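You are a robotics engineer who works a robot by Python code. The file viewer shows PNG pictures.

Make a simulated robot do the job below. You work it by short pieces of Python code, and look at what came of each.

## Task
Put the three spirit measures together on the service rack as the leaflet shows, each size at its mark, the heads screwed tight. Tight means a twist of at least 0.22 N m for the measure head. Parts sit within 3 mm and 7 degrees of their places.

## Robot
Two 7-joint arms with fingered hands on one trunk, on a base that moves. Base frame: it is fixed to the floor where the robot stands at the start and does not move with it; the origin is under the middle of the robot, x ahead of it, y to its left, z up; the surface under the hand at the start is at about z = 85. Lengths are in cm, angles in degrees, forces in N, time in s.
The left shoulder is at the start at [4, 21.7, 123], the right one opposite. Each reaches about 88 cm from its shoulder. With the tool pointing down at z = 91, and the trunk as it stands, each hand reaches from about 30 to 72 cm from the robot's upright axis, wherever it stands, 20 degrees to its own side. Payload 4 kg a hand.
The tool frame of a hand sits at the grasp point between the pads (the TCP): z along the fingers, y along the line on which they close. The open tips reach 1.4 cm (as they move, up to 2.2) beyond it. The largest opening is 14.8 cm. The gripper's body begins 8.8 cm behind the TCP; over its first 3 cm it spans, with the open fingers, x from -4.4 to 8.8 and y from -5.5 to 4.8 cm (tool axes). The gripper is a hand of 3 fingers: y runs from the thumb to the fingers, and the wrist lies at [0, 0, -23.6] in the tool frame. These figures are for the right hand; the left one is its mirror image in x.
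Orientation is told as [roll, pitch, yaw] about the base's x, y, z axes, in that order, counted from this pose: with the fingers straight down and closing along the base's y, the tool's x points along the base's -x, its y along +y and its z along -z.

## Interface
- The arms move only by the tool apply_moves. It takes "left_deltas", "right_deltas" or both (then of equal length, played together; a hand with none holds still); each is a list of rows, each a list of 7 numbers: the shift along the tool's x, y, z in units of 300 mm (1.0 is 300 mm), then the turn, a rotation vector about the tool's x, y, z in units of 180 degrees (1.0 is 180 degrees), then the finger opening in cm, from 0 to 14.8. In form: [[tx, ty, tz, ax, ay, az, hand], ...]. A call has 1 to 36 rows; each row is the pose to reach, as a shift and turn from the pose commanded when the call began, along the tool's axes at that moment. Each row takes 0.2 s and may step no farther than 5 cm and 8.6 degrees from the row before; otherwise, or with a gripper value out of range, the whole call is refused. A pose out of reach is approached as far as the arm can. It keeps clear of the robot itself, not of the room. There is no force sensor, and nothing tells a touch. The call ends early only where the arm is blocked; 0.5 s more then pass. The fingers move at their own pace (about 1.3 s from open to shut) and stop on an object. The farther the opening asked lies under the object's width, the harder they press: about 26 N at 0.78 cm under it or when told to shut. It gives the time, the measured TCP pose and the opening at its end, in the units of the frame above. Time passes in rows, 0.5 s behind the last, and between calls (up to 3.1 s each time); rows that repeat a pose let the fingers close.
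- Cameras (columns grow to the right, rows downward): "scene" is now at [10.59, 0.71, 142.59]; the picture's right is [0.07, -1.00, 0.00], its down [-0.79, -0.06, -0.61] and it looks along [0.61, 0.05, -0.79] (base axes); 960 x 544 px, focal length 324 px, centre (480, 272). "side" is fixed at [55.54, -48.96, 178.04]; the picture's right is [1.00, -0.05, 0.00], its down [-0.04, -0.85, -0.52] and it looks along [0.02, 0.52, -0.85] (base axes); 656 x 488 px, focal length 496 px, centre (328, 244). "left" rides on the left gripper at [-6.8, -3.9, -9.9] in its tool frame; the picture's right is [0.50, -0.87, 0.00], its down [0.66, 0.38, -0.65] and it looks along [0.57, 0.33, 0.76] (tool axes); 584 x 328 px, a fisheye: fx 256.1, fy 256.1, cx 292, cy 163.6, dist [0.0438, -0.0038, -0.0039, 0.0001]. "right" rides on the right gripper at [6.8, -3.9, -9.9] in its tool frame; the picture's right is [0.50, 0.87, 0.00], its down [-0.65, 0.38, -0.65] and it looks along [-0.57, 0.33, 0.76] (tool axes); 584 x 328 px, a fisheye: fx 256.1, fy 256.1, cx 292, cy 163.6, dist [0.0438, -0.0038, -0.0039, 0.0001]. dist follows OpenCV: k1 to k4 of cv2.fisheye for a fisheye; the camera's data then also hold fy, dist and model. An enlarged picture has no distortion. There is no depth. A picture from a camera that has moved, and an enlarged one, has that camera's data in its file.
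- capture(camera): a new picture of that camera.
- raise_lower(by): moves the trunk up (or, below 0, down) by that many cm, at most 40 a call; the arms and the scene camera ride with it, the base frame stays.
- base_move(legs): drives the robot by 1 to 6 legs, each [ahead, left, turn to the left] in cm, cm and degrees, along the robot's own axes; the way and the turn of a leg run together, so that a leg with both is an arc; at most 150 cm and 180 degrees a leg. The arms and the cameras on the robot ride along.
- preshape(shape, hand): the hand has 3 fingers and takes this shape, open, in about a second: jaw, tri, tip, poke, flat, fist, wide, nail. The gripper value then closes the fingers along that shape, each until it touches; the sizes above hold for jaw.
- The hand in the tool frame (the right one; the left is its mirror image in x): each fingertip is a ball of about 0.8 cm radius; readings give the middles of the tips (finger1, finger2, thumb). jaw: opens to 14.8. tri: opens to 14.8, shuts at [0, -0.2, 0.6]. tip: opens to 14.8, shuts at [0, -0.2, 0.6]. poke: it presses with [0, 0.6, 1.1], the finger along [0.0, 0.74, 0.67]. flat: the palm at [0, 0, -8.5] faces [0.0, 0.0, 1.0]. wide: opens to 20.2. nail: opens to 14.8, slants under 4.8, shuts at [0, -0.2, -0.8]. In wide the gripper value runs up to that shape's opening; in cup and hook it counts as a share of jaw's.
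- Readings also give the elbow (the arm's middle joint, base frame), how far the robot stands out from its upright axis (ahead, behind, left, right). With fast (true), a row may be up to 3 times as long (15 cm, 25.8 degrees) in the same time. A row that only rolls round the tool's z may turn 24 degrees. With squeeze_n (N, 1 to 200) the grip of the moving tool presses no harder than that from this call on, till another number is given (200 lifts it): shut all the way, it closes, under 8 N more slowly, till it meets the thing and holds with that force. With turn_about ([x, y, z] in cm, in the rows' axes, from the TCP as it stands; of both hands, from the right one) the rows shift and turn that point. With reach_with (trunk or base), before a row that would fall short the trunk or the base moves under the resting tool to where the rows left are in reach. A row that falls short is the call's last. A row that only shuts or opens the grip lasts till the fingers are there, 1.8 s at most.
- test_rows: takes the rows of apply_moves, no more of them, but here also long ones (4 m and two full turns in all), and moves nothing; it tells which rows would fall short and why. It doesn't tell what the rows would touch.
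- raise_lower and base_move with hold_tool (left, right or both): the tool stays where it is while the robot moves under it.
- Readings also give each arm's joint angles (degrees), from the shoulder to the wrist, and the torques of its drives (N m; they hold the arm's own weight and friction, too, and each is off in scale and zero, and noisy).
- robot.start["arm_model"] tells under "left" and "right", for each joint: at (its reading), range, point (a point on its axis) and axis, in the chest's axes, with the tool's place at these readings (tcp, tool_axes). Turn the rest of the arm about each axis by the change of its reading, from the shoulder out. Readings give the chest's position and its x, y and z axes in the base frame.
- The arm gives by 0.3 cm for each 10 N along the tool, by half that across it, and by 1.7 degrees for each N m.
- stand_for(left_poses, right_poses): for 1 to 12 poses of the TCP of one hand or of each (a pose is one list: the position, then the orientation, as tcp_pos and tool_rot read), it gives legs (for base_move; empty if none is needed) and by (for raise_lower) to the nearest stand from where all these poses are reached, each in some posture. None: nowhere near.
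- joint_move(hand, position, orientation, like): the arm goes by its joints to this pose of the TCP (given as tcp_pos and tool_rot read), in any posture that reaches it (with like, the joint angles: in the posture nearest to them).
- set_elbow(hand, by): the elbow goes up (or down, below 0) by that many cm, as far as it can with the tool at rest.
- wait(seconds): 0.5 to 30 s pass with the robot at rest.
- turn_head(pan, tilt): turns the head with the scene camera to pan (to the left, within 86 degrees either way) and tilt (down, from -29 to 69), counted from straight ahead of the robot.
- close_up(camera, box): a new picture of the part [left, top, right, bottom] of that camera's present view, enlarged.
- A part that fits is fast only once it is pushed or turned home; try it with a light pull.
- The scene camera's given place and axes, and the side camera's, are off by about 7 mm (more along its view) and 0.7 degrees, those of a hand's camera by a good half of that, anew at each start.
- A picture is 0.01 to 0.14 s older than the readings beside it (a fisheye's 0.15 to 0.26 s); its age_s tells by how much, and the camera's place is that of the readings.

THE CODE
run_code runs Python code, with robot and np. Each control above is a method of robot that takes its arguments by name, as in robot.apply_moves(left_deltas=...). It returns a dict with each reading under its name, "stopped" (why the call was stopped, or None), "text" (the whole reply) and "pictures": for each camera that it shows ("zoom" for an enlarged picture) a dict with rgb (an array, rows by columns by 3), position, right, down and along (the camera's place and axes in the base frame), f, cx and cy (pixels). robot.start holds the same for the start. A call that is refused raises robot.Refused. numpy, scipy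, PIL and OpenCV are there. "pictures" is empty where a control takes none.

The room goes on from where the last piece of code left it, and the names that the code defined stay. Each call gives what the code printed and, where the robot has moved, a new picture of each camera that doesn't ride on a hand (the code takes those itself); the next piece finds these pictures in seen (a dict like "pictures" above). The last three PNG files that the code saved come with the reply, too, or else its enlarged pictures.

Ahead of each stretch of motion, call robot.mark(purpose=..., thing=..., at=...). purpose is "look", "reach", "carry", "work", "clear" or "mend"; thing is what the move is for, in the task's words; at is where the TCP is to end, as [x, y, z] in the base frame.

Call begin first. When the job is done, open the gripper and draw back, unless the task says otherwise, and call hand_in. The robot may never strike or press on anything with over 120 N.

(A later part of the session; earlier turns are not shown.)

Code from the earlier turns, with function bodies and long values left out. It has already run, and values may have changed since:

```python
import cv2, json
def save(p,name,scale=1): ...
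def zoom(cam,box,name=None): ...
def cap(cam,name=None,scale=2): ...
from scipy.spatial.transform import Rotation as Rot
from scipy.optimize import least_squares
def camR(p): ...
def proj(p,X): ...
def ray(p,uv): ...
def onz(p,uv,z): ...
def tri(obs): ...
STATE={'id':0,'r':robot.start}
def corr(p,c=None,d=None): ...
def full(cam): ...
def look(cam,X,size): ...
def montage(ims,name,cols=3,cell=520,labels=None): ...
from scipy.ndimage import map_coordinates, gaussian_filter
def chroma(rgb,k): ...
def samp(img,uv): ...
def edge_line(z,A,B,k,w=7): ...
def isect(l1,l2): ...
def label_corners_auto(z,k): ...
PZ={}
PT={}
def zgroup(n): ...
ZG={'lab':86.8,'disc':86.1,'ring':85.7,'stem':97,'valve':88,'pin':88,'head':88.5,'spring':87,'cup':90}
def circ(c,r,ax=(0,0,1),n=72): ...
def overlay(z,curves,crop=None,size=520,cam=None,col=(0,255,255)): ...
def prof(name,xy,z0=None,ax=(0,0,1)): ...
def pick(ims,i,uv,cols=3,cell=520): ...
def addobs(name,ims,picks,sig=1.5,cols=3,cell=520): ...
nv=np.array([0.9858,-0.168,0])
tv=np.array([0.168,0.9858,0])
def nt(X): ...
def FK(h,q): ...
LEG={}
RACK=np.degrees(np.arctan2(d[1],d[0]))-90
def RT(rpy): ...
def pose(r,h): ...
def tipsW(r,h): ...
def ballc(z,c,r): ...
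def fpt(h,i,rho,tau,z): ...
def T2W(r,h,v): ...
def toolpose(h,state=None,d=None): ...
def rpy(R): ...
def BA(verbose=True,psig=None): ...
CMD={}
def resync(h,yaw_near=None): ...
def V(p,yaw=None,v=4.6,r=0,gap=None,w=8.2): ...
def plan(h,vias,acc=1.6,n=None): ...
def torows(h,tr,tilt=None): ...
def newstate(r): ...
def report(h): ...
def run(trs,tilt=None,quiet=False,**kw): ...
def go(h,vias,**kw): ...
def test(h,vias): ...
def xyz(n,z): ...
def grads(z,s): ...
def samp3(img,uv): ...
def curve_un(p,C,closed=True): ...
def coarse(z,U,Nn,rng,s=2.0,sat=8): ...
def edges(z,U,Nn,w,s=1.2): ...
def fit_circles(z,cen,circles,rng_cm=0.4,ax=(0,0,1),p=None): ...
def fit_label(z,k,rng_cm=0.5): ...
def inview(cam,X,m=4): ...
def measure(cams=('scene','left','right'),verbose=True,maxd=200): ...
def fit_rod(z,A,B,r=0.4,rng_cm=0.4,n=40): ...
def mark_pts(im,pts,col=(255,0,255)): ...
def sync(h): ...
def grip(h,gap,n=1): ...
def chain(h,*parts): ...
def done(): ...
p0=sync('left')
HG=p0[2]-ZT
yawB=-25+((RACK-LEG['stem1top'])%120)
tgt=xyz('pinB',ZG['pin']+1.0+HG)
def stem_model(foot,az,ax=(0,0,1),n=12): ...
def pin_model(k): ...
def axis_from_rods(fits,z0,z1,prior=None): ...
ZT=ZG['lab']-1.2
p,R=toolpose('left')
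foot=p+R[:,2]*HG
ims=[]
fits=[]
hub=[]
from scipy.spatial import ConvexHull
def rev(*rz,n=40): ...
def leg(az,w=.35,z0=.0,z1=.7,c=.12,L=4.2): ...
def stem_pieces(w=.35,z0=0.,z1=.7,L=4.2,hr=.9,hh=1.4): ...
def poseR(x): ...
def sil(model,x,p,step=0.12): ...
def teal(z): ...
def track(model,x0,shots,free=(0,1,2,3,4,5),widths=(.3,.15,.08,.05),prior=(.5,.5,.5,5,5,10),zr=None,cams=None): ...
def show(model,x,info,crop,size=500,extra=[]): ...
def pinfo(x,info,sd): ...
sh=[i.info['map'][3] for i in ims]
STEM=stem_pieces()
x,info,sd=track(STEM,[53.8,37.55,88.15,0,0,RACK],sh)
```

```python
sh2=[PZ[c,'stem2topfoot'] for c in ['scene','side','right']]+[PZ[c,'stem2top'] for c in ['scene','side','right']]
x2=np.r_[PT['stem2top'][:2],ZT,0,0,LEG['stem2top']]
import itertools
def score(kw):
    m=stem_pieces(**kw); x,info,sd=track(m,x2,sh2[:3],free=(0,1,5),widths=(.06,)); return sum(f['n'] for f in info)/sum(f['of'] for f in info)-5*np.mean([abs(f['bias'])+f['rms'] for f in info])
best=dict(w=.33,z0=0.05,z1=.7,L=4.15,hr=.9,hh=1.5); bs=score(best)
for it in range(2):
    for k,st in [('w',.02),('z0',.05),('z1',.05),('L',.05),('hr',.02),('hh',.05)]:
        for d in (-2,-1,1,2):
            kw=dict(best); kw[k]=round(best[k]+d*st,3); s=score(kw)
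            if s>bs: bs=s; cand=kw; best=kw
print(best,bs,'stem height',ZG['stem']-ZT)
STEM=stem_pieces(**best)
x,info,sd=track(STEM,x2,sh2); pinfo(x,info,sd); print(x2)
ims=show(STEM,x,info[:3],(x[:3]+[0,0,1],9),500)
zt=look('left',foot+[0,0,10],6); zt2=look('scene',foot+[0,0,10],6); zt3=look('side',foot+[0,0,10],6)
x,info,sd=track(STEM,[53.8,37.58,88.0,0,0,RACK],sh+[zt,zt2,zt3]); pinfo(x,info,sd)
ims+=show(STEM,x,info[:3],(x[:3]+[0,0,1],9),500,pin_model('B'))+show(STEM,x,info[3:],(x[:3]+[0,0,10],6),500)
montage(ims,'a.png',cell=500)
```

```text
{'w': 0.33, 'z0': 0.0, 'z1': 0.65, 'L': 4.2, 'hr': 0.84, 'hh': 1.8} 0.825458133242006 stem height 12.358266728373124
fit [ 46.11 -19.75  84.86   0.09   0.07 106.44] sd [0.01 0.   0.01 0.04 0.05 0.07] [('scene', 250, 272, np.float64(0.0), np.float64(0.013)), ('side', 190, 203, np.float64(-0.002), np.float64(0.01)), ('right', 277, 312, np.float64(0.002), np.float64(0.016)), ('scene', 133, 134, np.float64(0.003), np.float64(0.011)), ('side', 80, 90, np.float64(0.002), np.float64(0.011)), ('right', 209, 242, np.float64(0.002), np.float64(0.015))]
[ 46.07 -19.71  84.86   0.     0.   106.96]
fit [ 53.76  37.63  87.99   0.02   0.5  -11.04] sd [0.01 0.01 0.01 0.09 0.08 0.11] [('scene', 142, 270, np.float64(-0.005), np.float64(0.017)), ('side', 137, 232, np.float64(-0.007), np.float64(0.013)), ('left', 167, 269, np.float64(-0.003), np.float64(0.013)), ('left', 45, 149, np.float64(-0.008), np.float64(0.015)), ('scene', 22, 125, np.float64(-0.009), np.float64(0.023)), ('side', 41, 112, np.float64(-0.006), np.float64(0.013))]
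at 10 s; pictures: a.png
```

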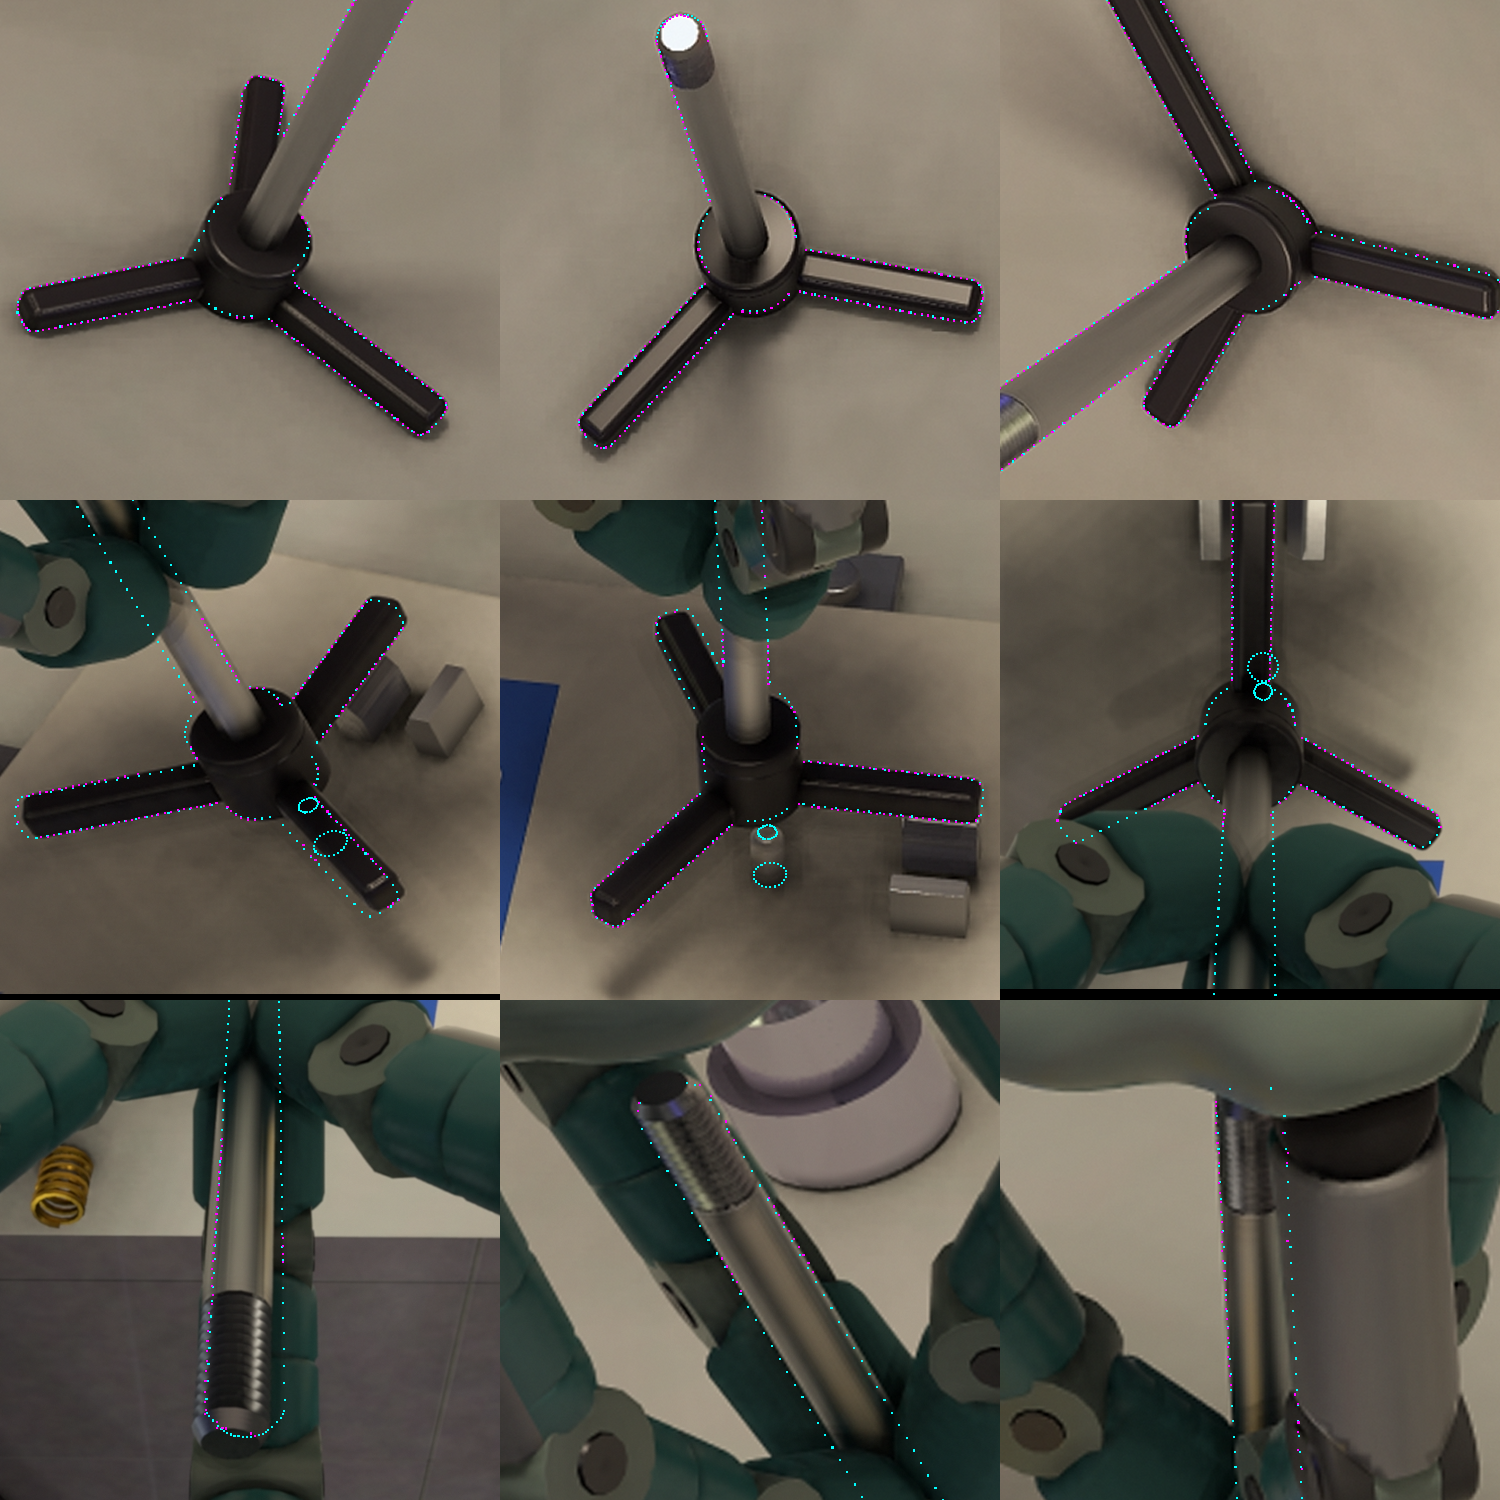

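```python
STEM=stem_pieces(w=.33,z0=0,z1=.65,L=4.2,hr=.89,hh=1.62)
p0=sync('left'); f0=np.array([53.77,37.62,88.02]); d=PT['pinB']+[0,0,0.25]-f0; print(d)
robot.mark(purpose='carry',thing='stem of the 25 ml measure',at=(p0+d).tolist())
r=go('left',[V(p0+d,CMD['left']['yaw']+0.9,v=0.5)])
new=measure(('scene','left')); e=BA(False); ZT=ZG['lab']-1.2
p,R=toolpose('left'); print('moved',p-p0)
foot=f0+(p-p0); sh=[look(c,foot+[0,0,1],10) for c in ['scene','side','left']]+[look(c,foot+[0,0,10],6) for c in ['scene','left']]
x,info,sd=track(STEM,[*foot,0,0,RACK],sh); pinfo(x,info,sd); print('pin',PT['pinB'],'off',PT['pinB']-x[:3])
montage(show(STEM,x,info[:3],(x[:3]+[0,0,.5],9),560,pin_model('B')),'a.png',cell=560)
```

```text
[ 0.22 -0.27 -0.6 ]
left cmd [54.05 37.25 94.44] 21.0 | cam-cmd [ 0.03 -0.13  0.04] [-0.02 -0.01  0.03] | read-cmd [-0.02 -0.11  0.06] | gap 0.34
   q [86.7, 52.8, -92.9, 84.1, -122.9, 101.3, -68.9] elbow [28.28, 49.2, 121.35] tips [[-0.9, 0.51, 0.56], [0.79, 0.52, 0.59], [0.05, -0.87, 0.5]] tq [16.81, 0.32, 5.94, 1.82, 0.01, -0.28, 0.07] chest [0.61, 0.01, 122.82] t 11.1
scene labB:4 labY:4 labR:4 discY discB discR ringM ringL ringR valveF valveB
left labY:4 labR:4 discY
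moved [ 0.22 -0.42 -0.55]
fit [53.97 37.22 87.6  -0.66  0.79 -9.71] sd [0.01 0.01 0.01 0.07 0.11 0.12] [('scene', 188, 270, np.float64(-0.002), np.float64(0.013)), ('side', 175, 237, np.float64(-0.002), np.float64(0.019)), ('left', 119, 276, np.float64(0.006), np.float64(0.016)), ('scene', 32, 129, np.float64(-0.001), np.float64(0.014)), ('left', 27, 147, np.float64(0.003), np.float64(0.012))]
pin [54.   37.38 87.16] off [ 0.02  0.15 -0.44]
at 11 s; pictures: scene, side, a.png
```

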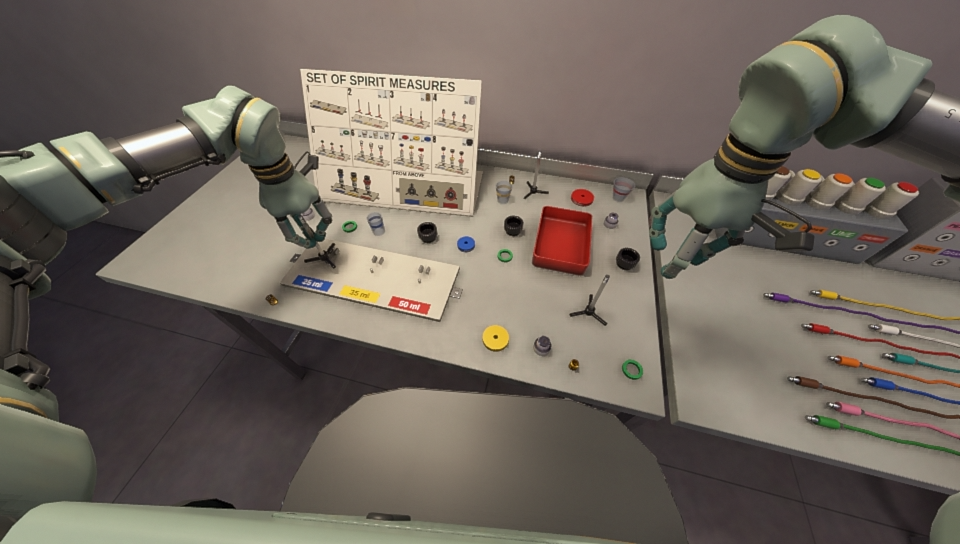

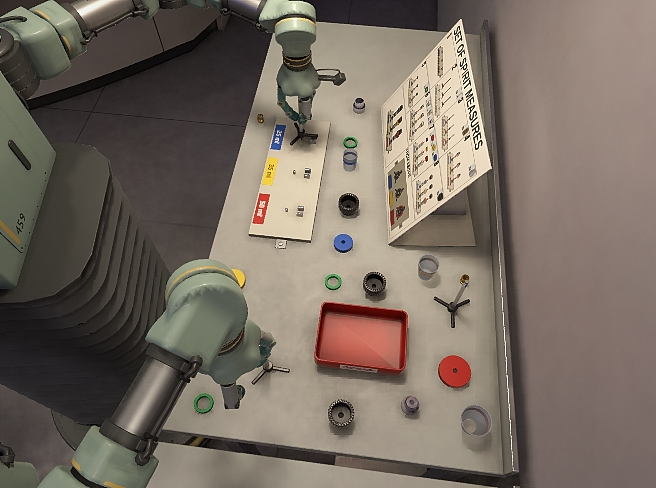

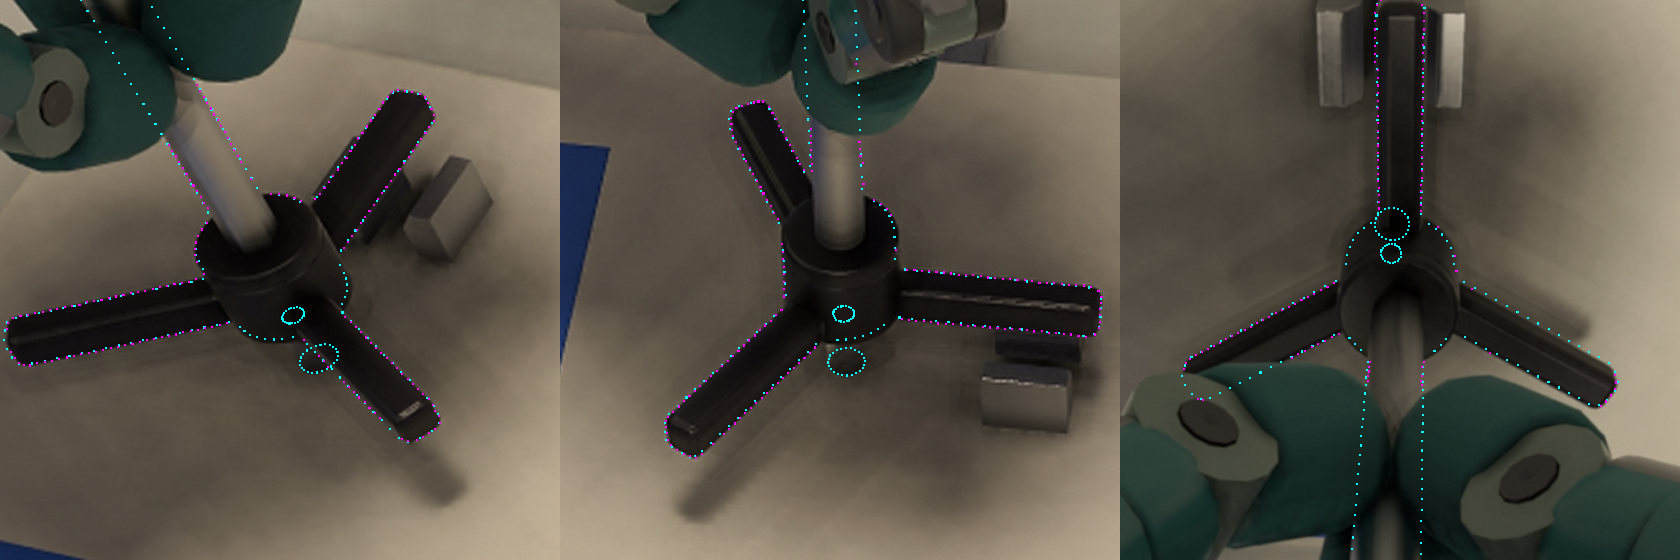

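```python
p0=sync('left'); f0=x[:3].copy(); dz=ZG['lab']-f0[2]-0.1; print(dz)
tg=p0+[0.02,0.08,dz]
robot.mark(purpose='carry',thing='stem of the 25 ml measure',at=tg.tolist())
r=go('left',[V(p0+[0.02,0.08,-0.3],v=0.4,r=0.1),V(tg,v=0.4)])
p,R=toolpose('left'); print('moved',p-p0)
foot=f0+(p-p0); sh=[look(c,foot+[0,0,1],10) for c in ['scene','side','left']]+[look(c,foot+[0,0,10],6) for c in ['scene','left']]
x,info,sd=track(STEM,[*foot,0,0,RACK],sh); pinfo(x,info,sd); print('pin',PT['pinB'],'off',xyz('pinB',ZG['lab'])-x[:3])
montage(show(STEM,x,info[:3],(x[:3]+[0,0,.5],9),560,[]),'a.png',cell=560)
```

```text
-1.6482878592495838
left cmd [54.08 37.18 92.84] 21.0 | cam-cmd [-0.01  0.02  0.18] [-0.03 -0.07  0.07] | read-cmd [ 0.05 -0.07  0.15] | gap 0.36
   q [84.8, 52.6, -92.7, 83.6, -123.0, 99.3, -68.2] elbow [28.3, 48.72, 120.57] tips [[-0.9, 0.64, 0.57], [0.75, 0.51, 0.53], [0.06, -0.65, 0.52]] tq [15.33, 0.51, 5.18, 2.02, 0.04, -0.36, 0.08] chest [0.56, 0.0, 122.82] t 12.4
moved [ 0.01  0.1  -1.47]
fit [54.03 37.35 86.08  0.01  0.05 -9.86] sd [0.01 0.01 0.01 0.07 0.1  0.1 ] [('scene', 187, 272, np.float64(-0.004), np.float64(0.013)), ('side', 167, 243, np.float64(-0.005), np.float64(0.014)), ('left', 125, 278, np.float64(-0.002), np.float64(0.013)), ('scene', 31, 131, np.float64(-0.0), np.float64(0.011)), ('left', 43, 144, np.float64(-0.004), np.float64(0.012))]
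pin [54.   37.38 87.16] off [-0.03  0.03 -0.03]
at 12 s; pictures: scene, side, a.png
```

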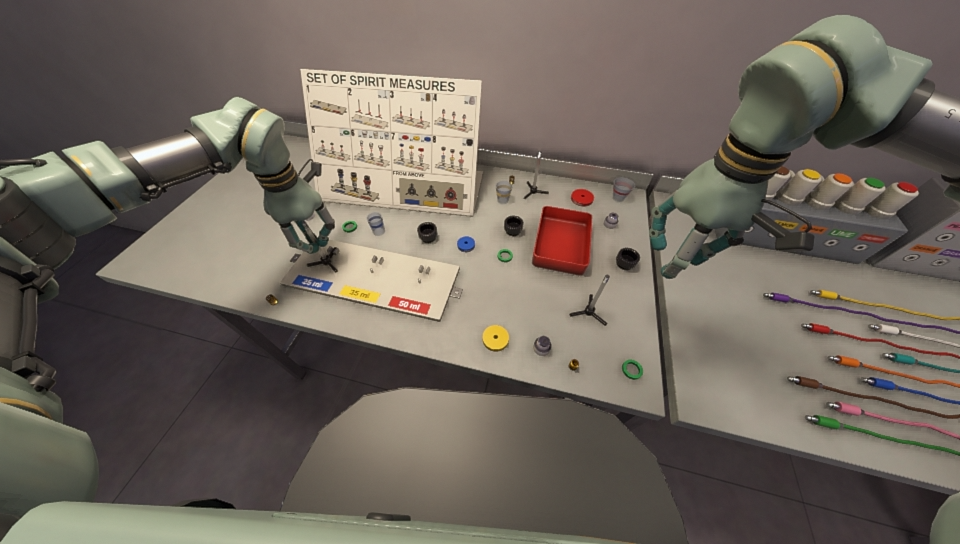

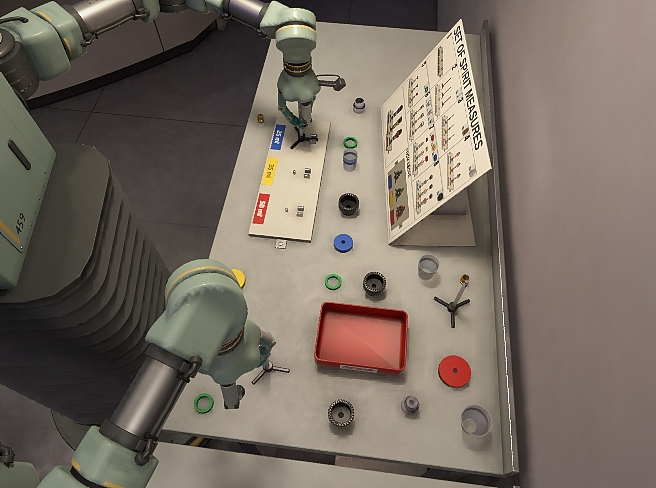

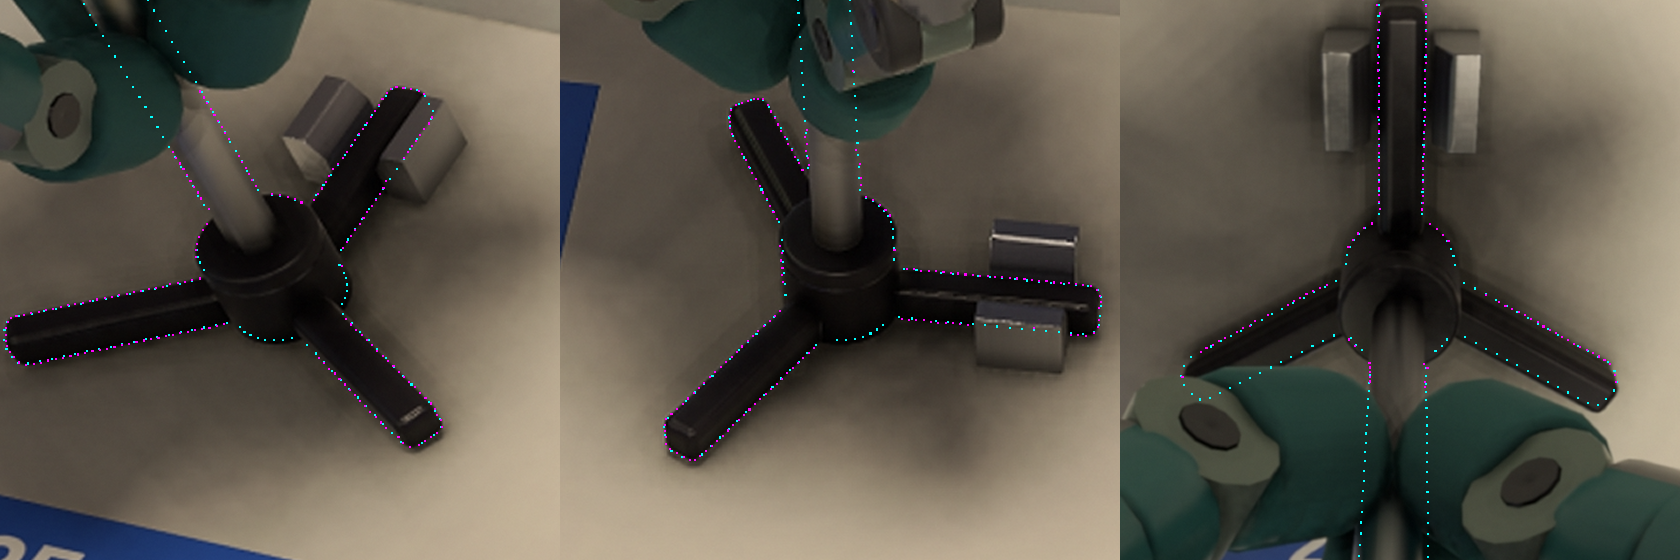

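```python
AX={'B':x[:2].copy()}
p0=sync('left')
robot.mark(purpose='clear',thing='stem of the 25 ml measure',at=[43,44,109])
r=run({'left':chain('left',4.0,[V(np.r_[p0[:2],104],r=3.5,v=3.5),V([43,44,109])])},quiet=True)
sync('right'); g=xyz('stem2top',ZT+7.0)
robot.mark(purpose='reach',thing='stem of the 50 ml measure',at=g.tolist())
r=run({'right':chain('right',[V(xyz('stem2top',103),r=4),V(g,v=3)],0.0)},squeeze_n=15)
p0=sync('right'); HG=p0[2]-ZT; print('HG',HG,'tool-stem',p0-g)
cap('right','a.png',1.3)
```

```text
right cmd [ 46.08 -19.71  91.85] 0.0 | cam-cmd [-0.02  0.07  0.13] [0.03 0.13 0.07] | read-cmd [ 0.09  0.12 -0.03] | gap 0.36
   q [77.4, 42.5, -86.2, 110.0, -134.8, 107.7, 122.9] elbow [32.31, -44.01, 116.82] tips [[0.93, 0.54, 0.53], [-0.9, 0.53, 0.54], [0.02, -0.6, 0.55]] tq [14.77, 1.86, 5.32, 0.68, 0.0, -0.1, -0.34] chest [0.43, 0.08, 122.68] t 20.6
HG 7.125938368374975 tool-stem [-0.02  0.07  0.13]
at 21 s; pictures: scene, side, a.png
```

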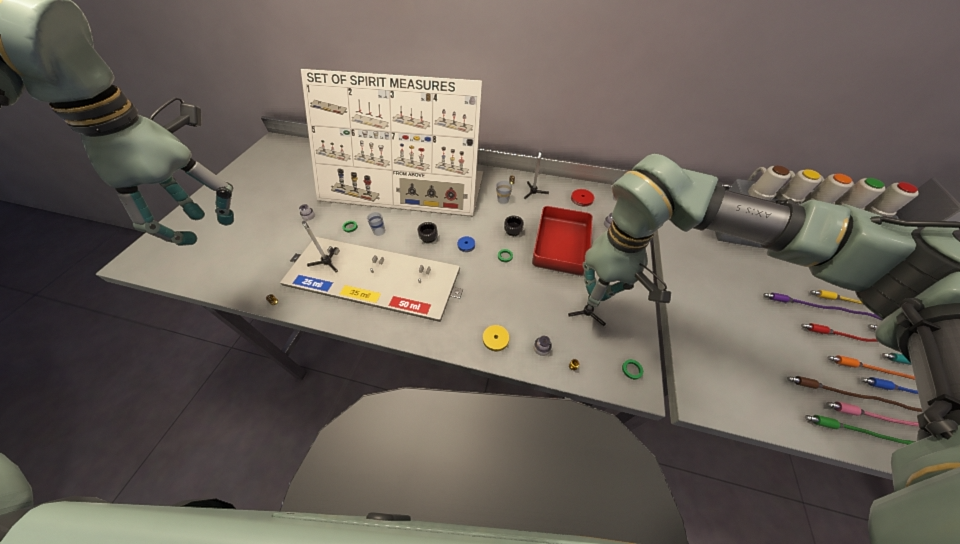

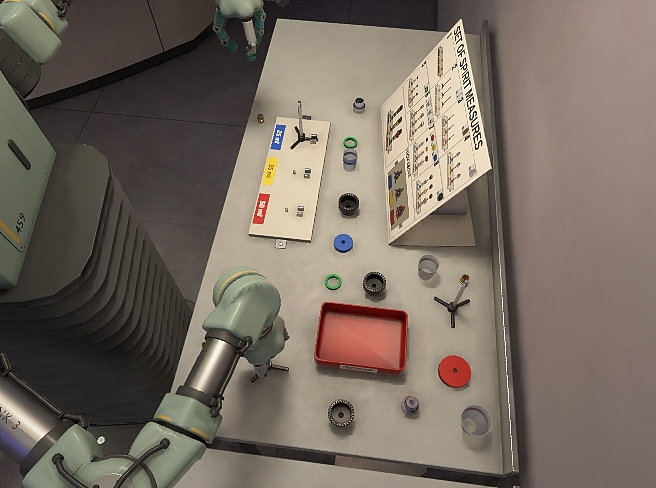

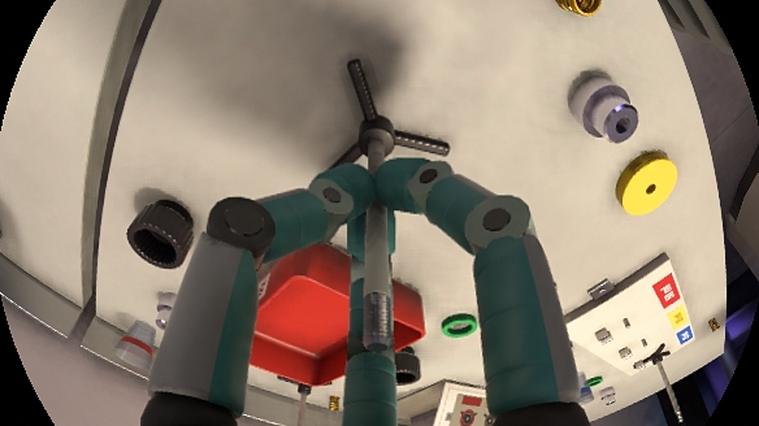

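```python
new=measure(('right',)); e=BA(False); ZT=ZG['lab']-1.2
def stem_fit(h,foot,az,cams=None):
    cams=cams or ['scene','side',h]
    sh=[look(c,foot+[0,0,1],10) for c in cams]+[look(c,foot+[0,0,10],6) for c in cams if c!='side']
    x,info,sd=track(STEM,[*foot,0,0,az],sh); pinfo(x,info,sd); return x,info
x,info=stem_fit('right',xyz('stem2top',ZT),106.5)
p0=sync('right'); dy=(RACK-x[5]+60)%120-60; off=Rot.from_euler('z',dy,degrees=True).apply(x[:3]-p0); print('off',off,dy)
tgt=PT['pinR']+[0,0,0.5]-off
vv=[V(p0+[0,0,5.5],r=3.5,v=3),V(tgt+[0,0,3],CMD['right']['yaw']+dy,r=3.5),V(tgt,v=1.5)]
tr=plan('right',vv); t=robot.test_rows(right_deltas=torows('right',tr))['text']; print(t)
if 'short' not in t:
    robot.mark(purpose='carry',thing='stem of the 50 ml measure',at=tgt.tolist())
    r=run({'right':tr})
    new=measure(('scene','right')); e=BA(False); ZT=ZG['lab']-1.2
    p,R=toolpose('right'); x,info=stem_fit('right',p+off,RACK); print('off',PT['pinR']-x[:3])
    montage(show(STEM,x,info[:3],(x[:3]+[0,0,.5],9),520,pin_model('R')),'a.png',cell=520)
```

```text
right labB:4 labY:4 labR:4 discY ringM ringL valveF
fit [ 46.   -19.43  85.    -0.08   0.25 105.59] sd [0.01 0.01 0.01 0.09 0.14 0.09] [('scene', 163, 245, np.float64(-0.002), np.float64(0.013)), ('side', 110, 197, np.float64(0.001), np.float64(0.012)), ('right', 138, 275, np.float64(-0.002), np.float64(0.014)), ('scene', 15, 132, np.float64(0.001), np.float64(0.019)), ('right', 53, 159, np.float64(-0.002), np.float64(0.014))]
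off [-0.06  0.18 -6.82] 4.533155374498918
every row is in reach
right fingertips at the last pose, as now bent (base frame): [[49.3, 15.9, 94.1], [51.1, 16.1, 94.1], [50.3, 14.8, 94.1]]
right cmd [50.18 15.51 94.52] 4.5 | cam-cmd [-0.13  0.    0.13] [-0.15  0.2   0.23] | read-cmd [ 0.04 -0.04 -0.04] | gap 0.35
   q [83.3, -13.3, -87.6, 59.4, -133.0, 109.5, 122.6] elbow [38.66, -10.24, 118.68] tips [[0.93, 0.54, 0.53], [-0.9, 0.53, 0.54], [0.02, -0.6, 0.55]] tq [17.89, -0.32, 4.59, 0.84, -0.04, 0.04, -0.31] chest [0.52, 0.32, 122.74] t 24.1
scene labB:4 labY:4 labR:4 discY discB ringM ringL ringR valveF valveL
right labB:4 labY:4 labR:4 discB ringM ringL
fit [50.16 15.65 87.76 -0.85 -0.2  -9.8 ] sd [0.01 0.01 0.01 0.12 0.2  0.1 ] [('scene', 175, 255, np.float64(0.001), np.float64(0.013)), ('side', 140, 231, np.float64(-0.004), np.float64(0.012)), ('right', 122, 276, np.float64(-0.002), np.float64(0.013)), ('scene', 16, 119, np.float64(-0.003), np.float64(0.005)), ('right', 34, 150, np.float64(0.0), np.float64(0.014))]
off [-0.07  0.05 -0.53]
at 24 s; pictures: scene, side, a.png
```

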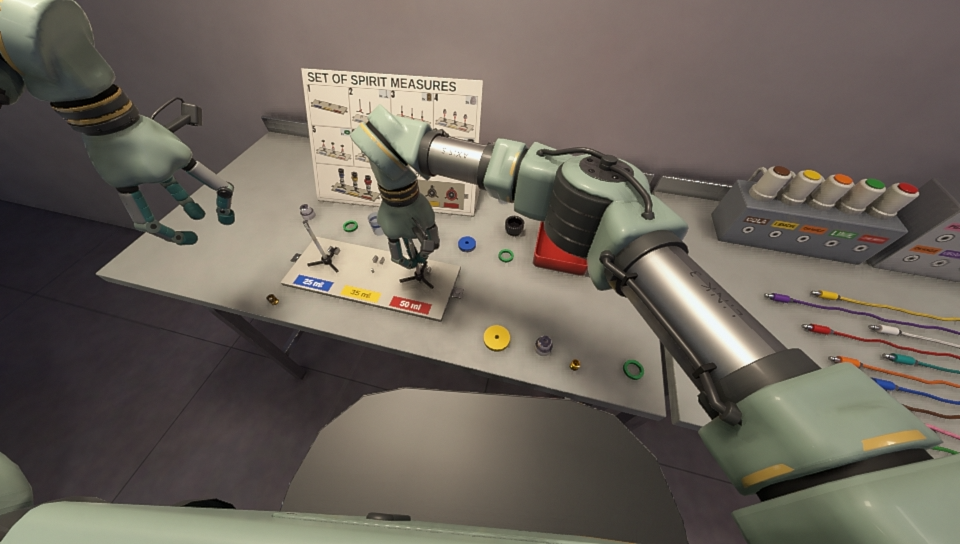

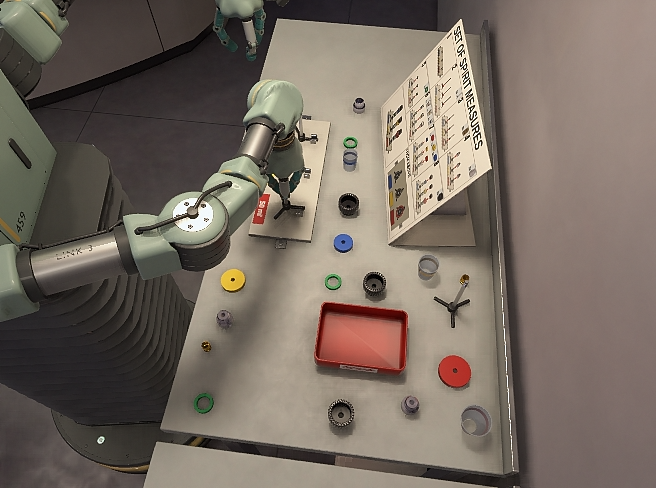

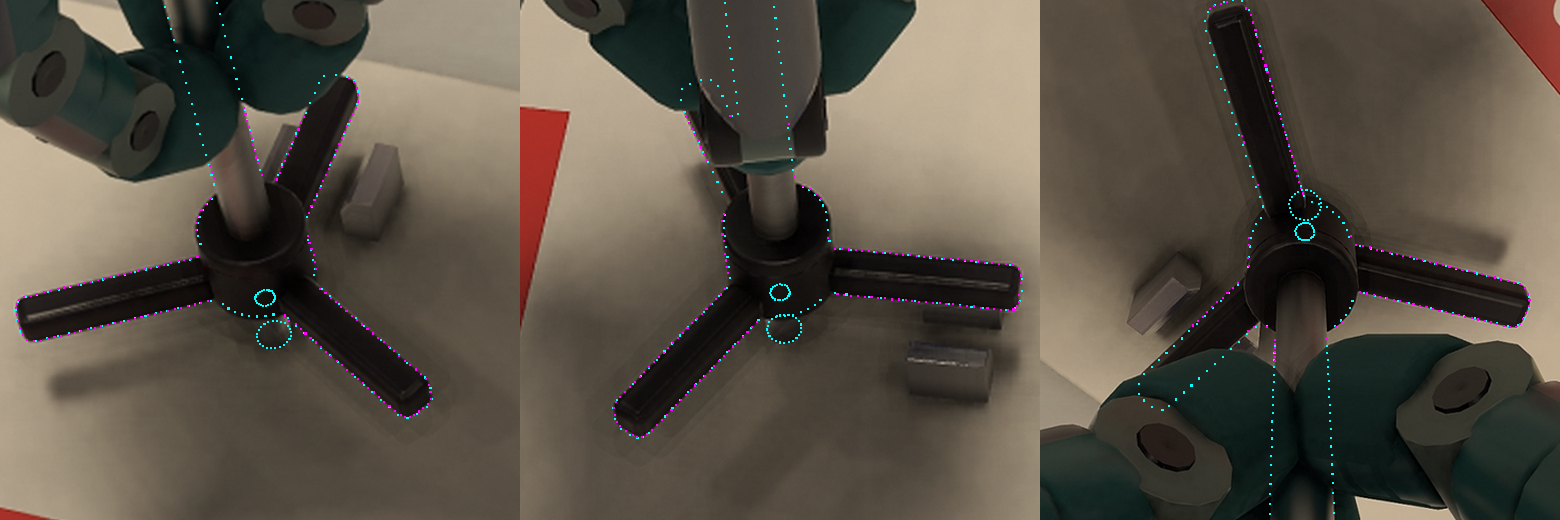

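```python
p0=sync('right'); f0=x[:3].copy(); dz=ZG['lab']-f0[2]-0.12
tg=p0+[-0.04,0.02,dz]
robot.mark(purpose='carry',thing='stem of the 50 ml measure',at=tg.tolist())
r=go('right',[V(p0+[-0.04,0.02,-0.3],v=0.5,r=0.1),V(tg,v=0.5)])
p,R=toolpose('right'); print('moved',p-p0)
x,info=stem_fit('right',f0+(p-p0),RACK); print('off',xyz('pinR',ZG['lab'])-x[:3])
montage(show(STEM,x,info[:2],(x[:3]+[0,0,.5],9),450,[]),'a.png',cols=2,cell=450)
```

```text
right cmd [50.13 15.51 92.78] 4.5 | cam-cmd [0.02 0.05 0.22] [-0.17  0.3   0.07] | read-cmd [0.01 0.09 0.18] | gap 0.38
   q [81.6, -13.7, -88.2, 58.3, -133.5, 108.0, 122.7] elbow [38.24, -10.28, 117.7] tips [[0.93, 0.54, 0.53], [-0.75, 0.51, 0.49], [0.02, -0.6, 0.55]] tq [16.67, -1.67, 3.37, 0.49, -0.04, -0.25, -0.28] chest [0.5, 0.31, 122.74] t 25.2
moved [-0.02  0.07 -1.53]
fit [50.11 15.73 86.19 -1.13  0.2  -9.97] sd [0.01 0.01 0.02 0.14 0.21 0.14] [('scene', 161, 256, np.float64(-0.002), np.float64(0.014)), ('side', 127, 232, np.float64(0.001), np.float64(0.016)), ('right', 133, 278, np.float64(0.002), np.float64(0.019)), ('scene', 21, 123, np.float64(-0.001), np.float64(0.019)), ('right', 33, 148, np.float64(-0.005), np.float64(0.011))]
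off [-0.02 -0.04 -0.06]
at 25 s; pictures: scene, side, a.png
```

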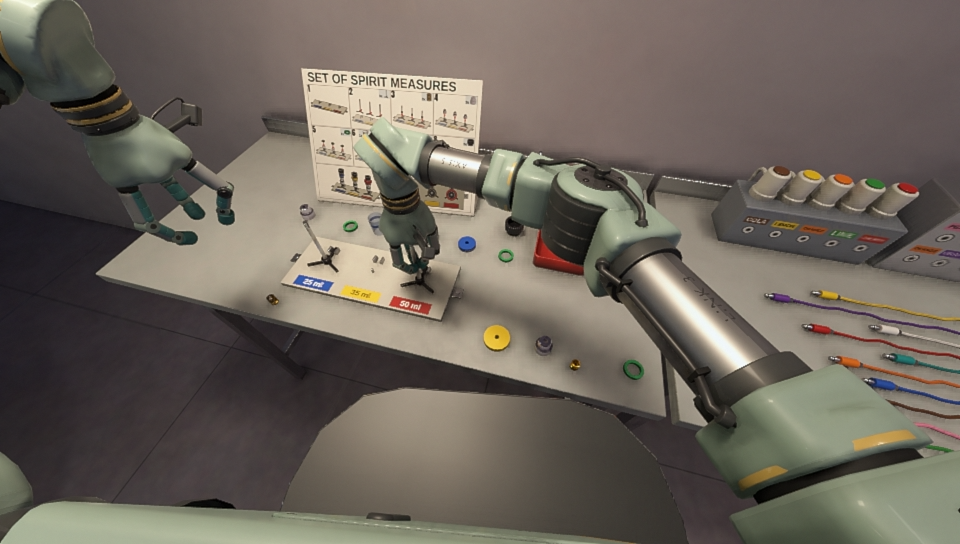

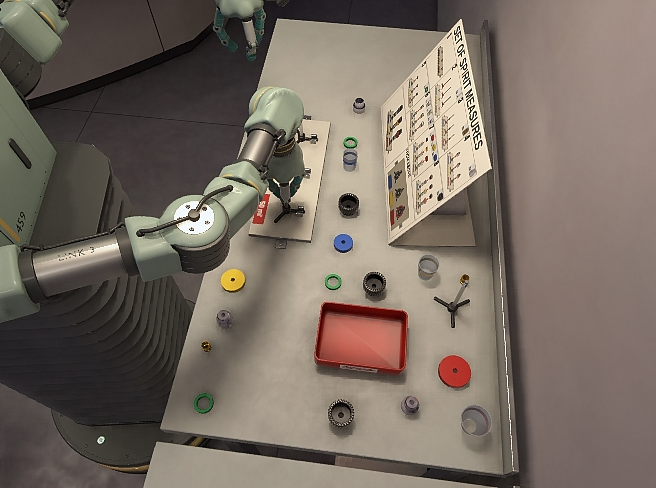

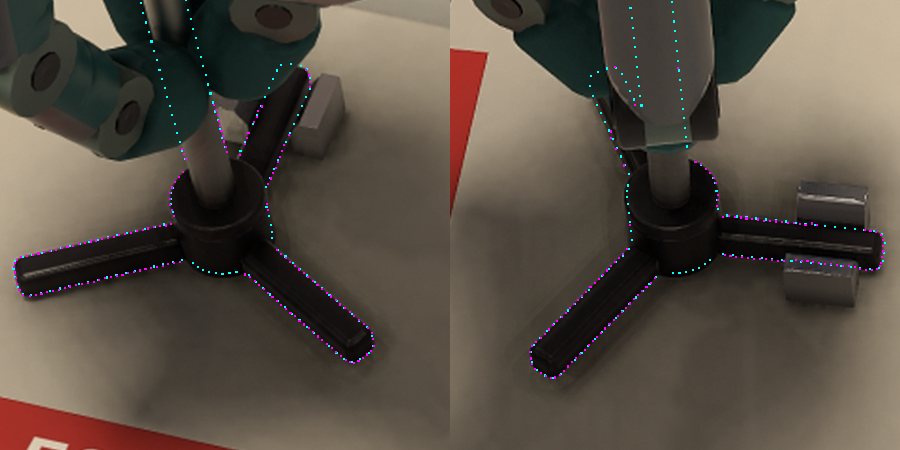

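```python
p0=sync('right')
robot.mark(purpose='clear',thing='stem of the 50 ml measure',at=[59,2,106])
r=run({'right':chain('right',4.0,[V(np.r_[p0[:2],103.5],r=3.5,v=3.5),V([59,2,106],30)])})
def base_to(n,t,phi,hold=None):
    bx,by,bh=STATE['r']['robot x, y, heading']; T=n*nv[:2]+t*tv[:2]; hd=phi+np.degrees(np.arctan2(nv[1],nv[0]))
    a=np.radians(bh); d=np.array([[np.cos(a),np.sin(a)],[-np.sin(a),np.cos(a)]])@(T-[bx,by]); th=np.radians(hd-bh)
    Vm=np.eye(2) if abs(th)<1e-6 else np.array([[np.sin(th),-(1-np.cos(th))],[1-np.cos(th),np.sin(th)]])/th
    v=np.linalg.solve(Vm,d); leg=[float(v[0]),float(v[1]),float(hd-bh)]; print('leg',np.round(leg,1),'aim',T,hd)
    r=robot.base_move(legs=[leg],**({'hold_tool':hold} if hold else {})); newstate(r)
    print('stopped',r['stopped'],'base',r['robot x, y, heading'],'chest',r['chest position'],'t',r['clock'])
    for h in ['left','right']:
        resync(h,CMD[h]['yaw']+(0 if hold in (h,'both') else hd-bh)); report(h)
    return r
robot.mark(purpose='reach',thing='stem of the 35 ml measure',at=xyz('stem3top',ZT+7).tolist())
r=base_to(7.2,1.7,70,hold='right')
```

```text
right cmd [ 59.   2. 106.] 30.0 | cam-cmd [-0.13 -0.11 -0.06] [-0.11 -0.04 -0.08] | read-cmd [ 0.17 -0.02 -0.1 ] | gap 4.06
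   q [98.0, 1.1, -91.5, 56.4, -120.4, 113.9, 77.8] elbow [40.3, -19.35, 127.84] tips [[2.38, 1.38, 0.66], [-2.44, 1.42, 0.47], [0.03, -2.85, 0.63]] tq [19.73, 0.68, 3.37, -0.66, 0.01, 0.16, -0.36] chest [0.56, 0.26, 122.78] t 29.1
leg [ 6.9 -3.3 60.3] aim [7.38 0.47] 60.32857003604377
stopped None base [7.6, 0.58, 61.9] chest [7.25, 0.91, 122.68] t 38.1
left cmd [-11.07  59.46 108.88] 82.9 | cam-cmd [0. 0. 0.] [-0.03 -0.03  0.  ] | read-cmd [ 0.08 -0.12  0.02] | gap 3.98
   q [109.0, 71.3, -96.0, 101.7, -125.4, 125.0, -81.9] elbow [-33.22, 42.44, 127.13] tips [[-2.39, 1.36, 0.56], [2.35, 1.47, 0.65], [-0.01, -2.81, 0.61]] tq [11.91, -6.2, 5.3, 0.62, 0.05, -0.4, 0.01] chest [7.25, 0.91, 122.68] t 38.1
right cmd [ 58.78   3.21 105.96] 31.4 | cam-cmd [0. 0. 0.] [-0.15  0.18  0.  ] | read-cmd [ 0.01  0.16 -0.09] | gap 4.06
   q [97.6, 95.6, -81.2, 132.1, -125.5, 128.5, 111.9] elbow [60.09, -24.1, 123.05] tips [[2.38, 1.38, 0.66], [-2.44, 1.42, 0.47], [0.03, -2.85, 0.63]] tq [3.26, -2.03, 3.71, -1.41, -0.14, 0.12, -0.31] chest [7.25, 0.91, 122.68] t 38.1
at 38 s; pictures: scene, side
```

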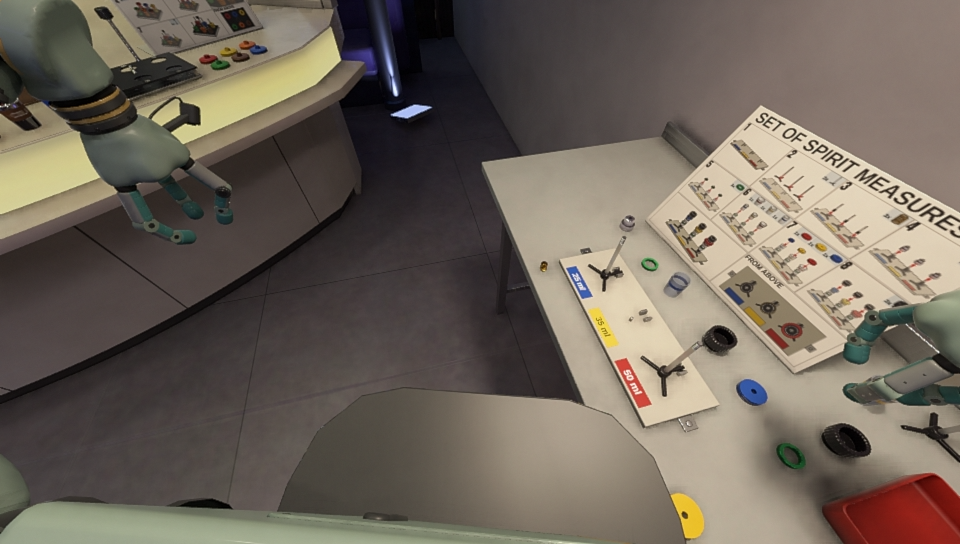

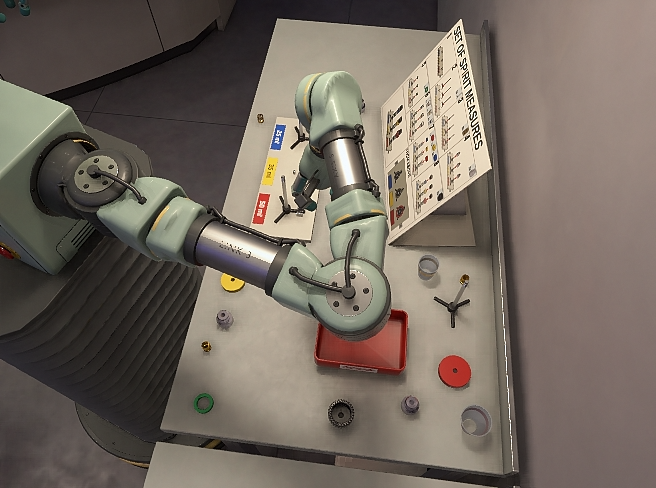

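```python
new=measure(('scene','right')); e=BA(); ZT=ZG['lab']-1.2
for k in 'BR':
    x,info=stem_fit('right',xyz('pin'+k,ZG['lab']),RACK,cams=['scene','side','right']); AX[k]=x[:2].copy(); print(k,x[:3]-xyz('pin'+k,ZG['lab']))
p,R=toolpose('right'); w=p+[0,0,23.6]
z=look('side',w,30); z2=look('scene',p+[0,0,5],20)
ims=[overlay(z,[circ(w,5),circ(w,7.5),circ(w,9),w],crop=(w,30),size=600)]
X=xyz('stem3top',ZT+3); ims.append(overlay(look('right',X,24),prof('stem',X)+prof('spring',PT['springB']),crop=(X,24),size=600))
montage(ims,'a.png',cols=2,cell=600)
```

```text
scene labB:4 labY:4 labR:4 discY discB ringM ringL valveL
right labR:4 discB ringM ringL valveL
rms 0.5910586390896834 n 317 cost 167.10120428715067
scene [-0.24  0.14  0.01] [ 0.63 -0.24  0.24] sd [0.03 0.04 0.04] [0.03 0.14 0.18]
side [-0.05  0.4   0.18] [ 0.05  0.05 -0.3 ] sd [0.02 0.03 0.03] [0.05 0.12 0.2 ]
left [ 0.13 -0.71 -0.06] [ 0.13 -0.22 -0.99] sd [0.05 0.04 0.04] [0.02 0.15 0.17]
right [ 0.01 -0.08 -0.13] [ 0.36 -0.39 -0.13] sd [0.03 0.04 0.03] [0.01 0.15 0.17]
   ('left', 4) [-0.07 -0.05  0.17] [0.07 0.05 0.  ]
   ('right', 0) [-0.02 -0.02  0.06] [-0.01  0.07 -0.01]
   ('right', 1) [0.02 0.08 0.05] [ 0.01  0.01 -0.07]
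   ('right', 7) [ 0.11 -0.12 -0.02] [ 0.06 -0.07  0.09]
   ('right', 8) [ 0.02 -0.07  0.02] [-0.09 -0.01  0.12]
   ('right', 11) [-0.13  0.1  -0.06] [0.04 0.04 0.1 ]
   ('scene', 0) [ 0.01 -0.01  0.01] [ 0.01  0.01 -0.02]
   ('scene', 1) [0.   0.01 0.  ] [-0.02 -0.   -0.01]
   ('scene', 3) [0. 0. 0.] [-0.01  0.   -0.  ]
   ('scene', 4) [-0.01 -0.01  0.  ] [ 0.   -0.01  0.01]
   ('scene', 8) [-0.   -0.02  0.02] [0.   0.01 0.01]
   ('scene', 11) [ 0.    0.04 -0.03] [ 0.02 -0.01  0.01]
  worst ringM right 7 [ 2.93 -1.27] 3.0
  worst D left 0 [-1.33  0.06] 2.7
  worst ringM left 1 [ 1.4  -2.44] 2.7
  worst ringR side 0 [-2.69 -1.73] 2.4
pinB [53.96 37.33 87.26] [0.03 0.04 0.22]
pinR [50.09 15.67 87.26] [0.02 0.03 0.22]
pinY [52.03 26.5  87.26] [0.03 0.03 0.22]
stem1top [48.93 -4.09 97.29] [0.02 0.02 0.22]
stem2top [ 46.07 -19.72  97.29] [0.03 0.03 0.22]
stem3top [83.42 -9.48 97.29] [0.04 0.03 0.22]
fit [53.95 37.26 86.11 -0.46  0.71 -9.65] sd [0.01 0.01 0.01 0.09 0.11 0.18] [('scene', 177, 266, np.float64(-0.003), np.float64(0.012)), ('side', 152, 243, np.float64(-0.002), np.float64(0.016)), ('right', 33, 276, np.float64(-0.007), np.float64(0.017)), ('scene', 121, 121, np.float64(0.004), np.float64(0.005)), ('right', 0, 164, 0, 0)]
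B [-0.02 -0.07 -0.04]
fit [50.11 15.71 86.19  0.01  0.02 -9.64] sd [0.01 0.01 0.01 0.05 0.06 0.09] [('scene', 258, 311, np.float64(0.003), np.float64(0.01)), ('side', 183, 233, np.float64(0.0), np.float64(0.01)), ('right', 136, 256, np.float64(0.001), np.float64(0.014)), ('scene', 153, 166, np.float64(0.004), np.float64(0.008)), ('right', 75, 153, np.float64(0.006), np.float64(0.014))]
R [0.02 0.04 0.04]
at 38 s; pictures: a.png
```

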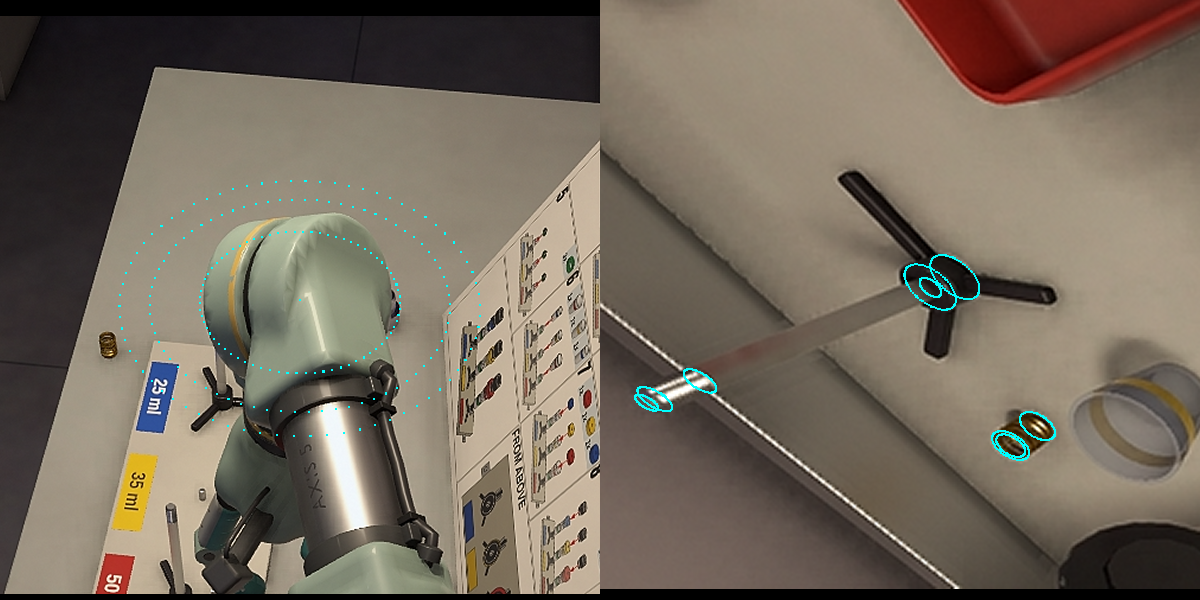

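```python
PSIG=[.0015]*3+[.05]*3
x,info=stem_fit('right',xyz('stem3top',ZT),22.5,cams=['side','right'])
sync('right'); g=np.r_[(x[:2]+PT['stem3top'][:2])/2,ZT+7.0]
def safe(h,tr):
    t=robot.test_rows(**{h+'_deltas':torows(h,tr[:36])})['text']
    if 'short' in t: print(t); raise RuntimeError('short')
    return tr
tr=safe('right',chain('right',[V(np.r_[g[:2],104.5],35,r=5),V(g,v=3)],0.0))
robot.mark(purpose='reach',thing='stem of the 35 ml measure',at=g.tolist())
r=run({'right':tr},squeeze_n=15)
p0=sync('right'); print('tool-stem',p0-g)
x,info=stem_fit('right',np.r_[g[:2],ZT],22.5,cams=['side','right'])
montage(show(STEM,x,info[:2],(x[:3]+[0,0,.5],10),450,[]),'a.png',cols=2,cell=450)
```

```text
fit [83.41 -9.52 85.04 -0.06  0.14 22.34] sd [0.01 0.01 0.01 0.05 0.09 0.11] [('side', 257, 272, np.float64(0.003), np.float64(0.013)), ('right', 295, 407, np.float64(0.002), np.float64(0.014)), ('right', 190, 215, np.float64(0.008), np.float64(0.013))]
right cmd [83.42 -9.5  91.95] 35.0 | cam-cmd [-0.02 -0.17  0.11] [-0.2   0.25 -0.21] | read-cmd [-0.01  0.16  0.04] | gap 0.43
   q [78.3, 95.5, -94.0, 72.5, -110.7, 89.9, 66.7] elbow [60.29, -23.82, 122.64] tips [[0.76, 0.25, 0.46], [-0.97, 0.46, 0.57], [0.05, -0.82, 0.46]] tq [3.23, 4.6, 4.66, -0.49, -0.13, -0.04, -0.38] chest [7.35, 0.9, 122.52] t 44.1
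tool-stem [-0.02 -0.17  0.11]
fit [83.55 -9.42 84.63 -2.38  1.23 25.09] sd [0.01 0.02 0.05 0.35 0.22 0.16] [('side', 108, 269, np.float64(0.002), np.float64(0.017)), ('right', 111, 278, np.float64(-0.003), np.float64(0.013)), ('right', 53, 152, np.float64(-0.004), np.float64(0.016))]
at 44 s; pictures: scene, side, a.png
```

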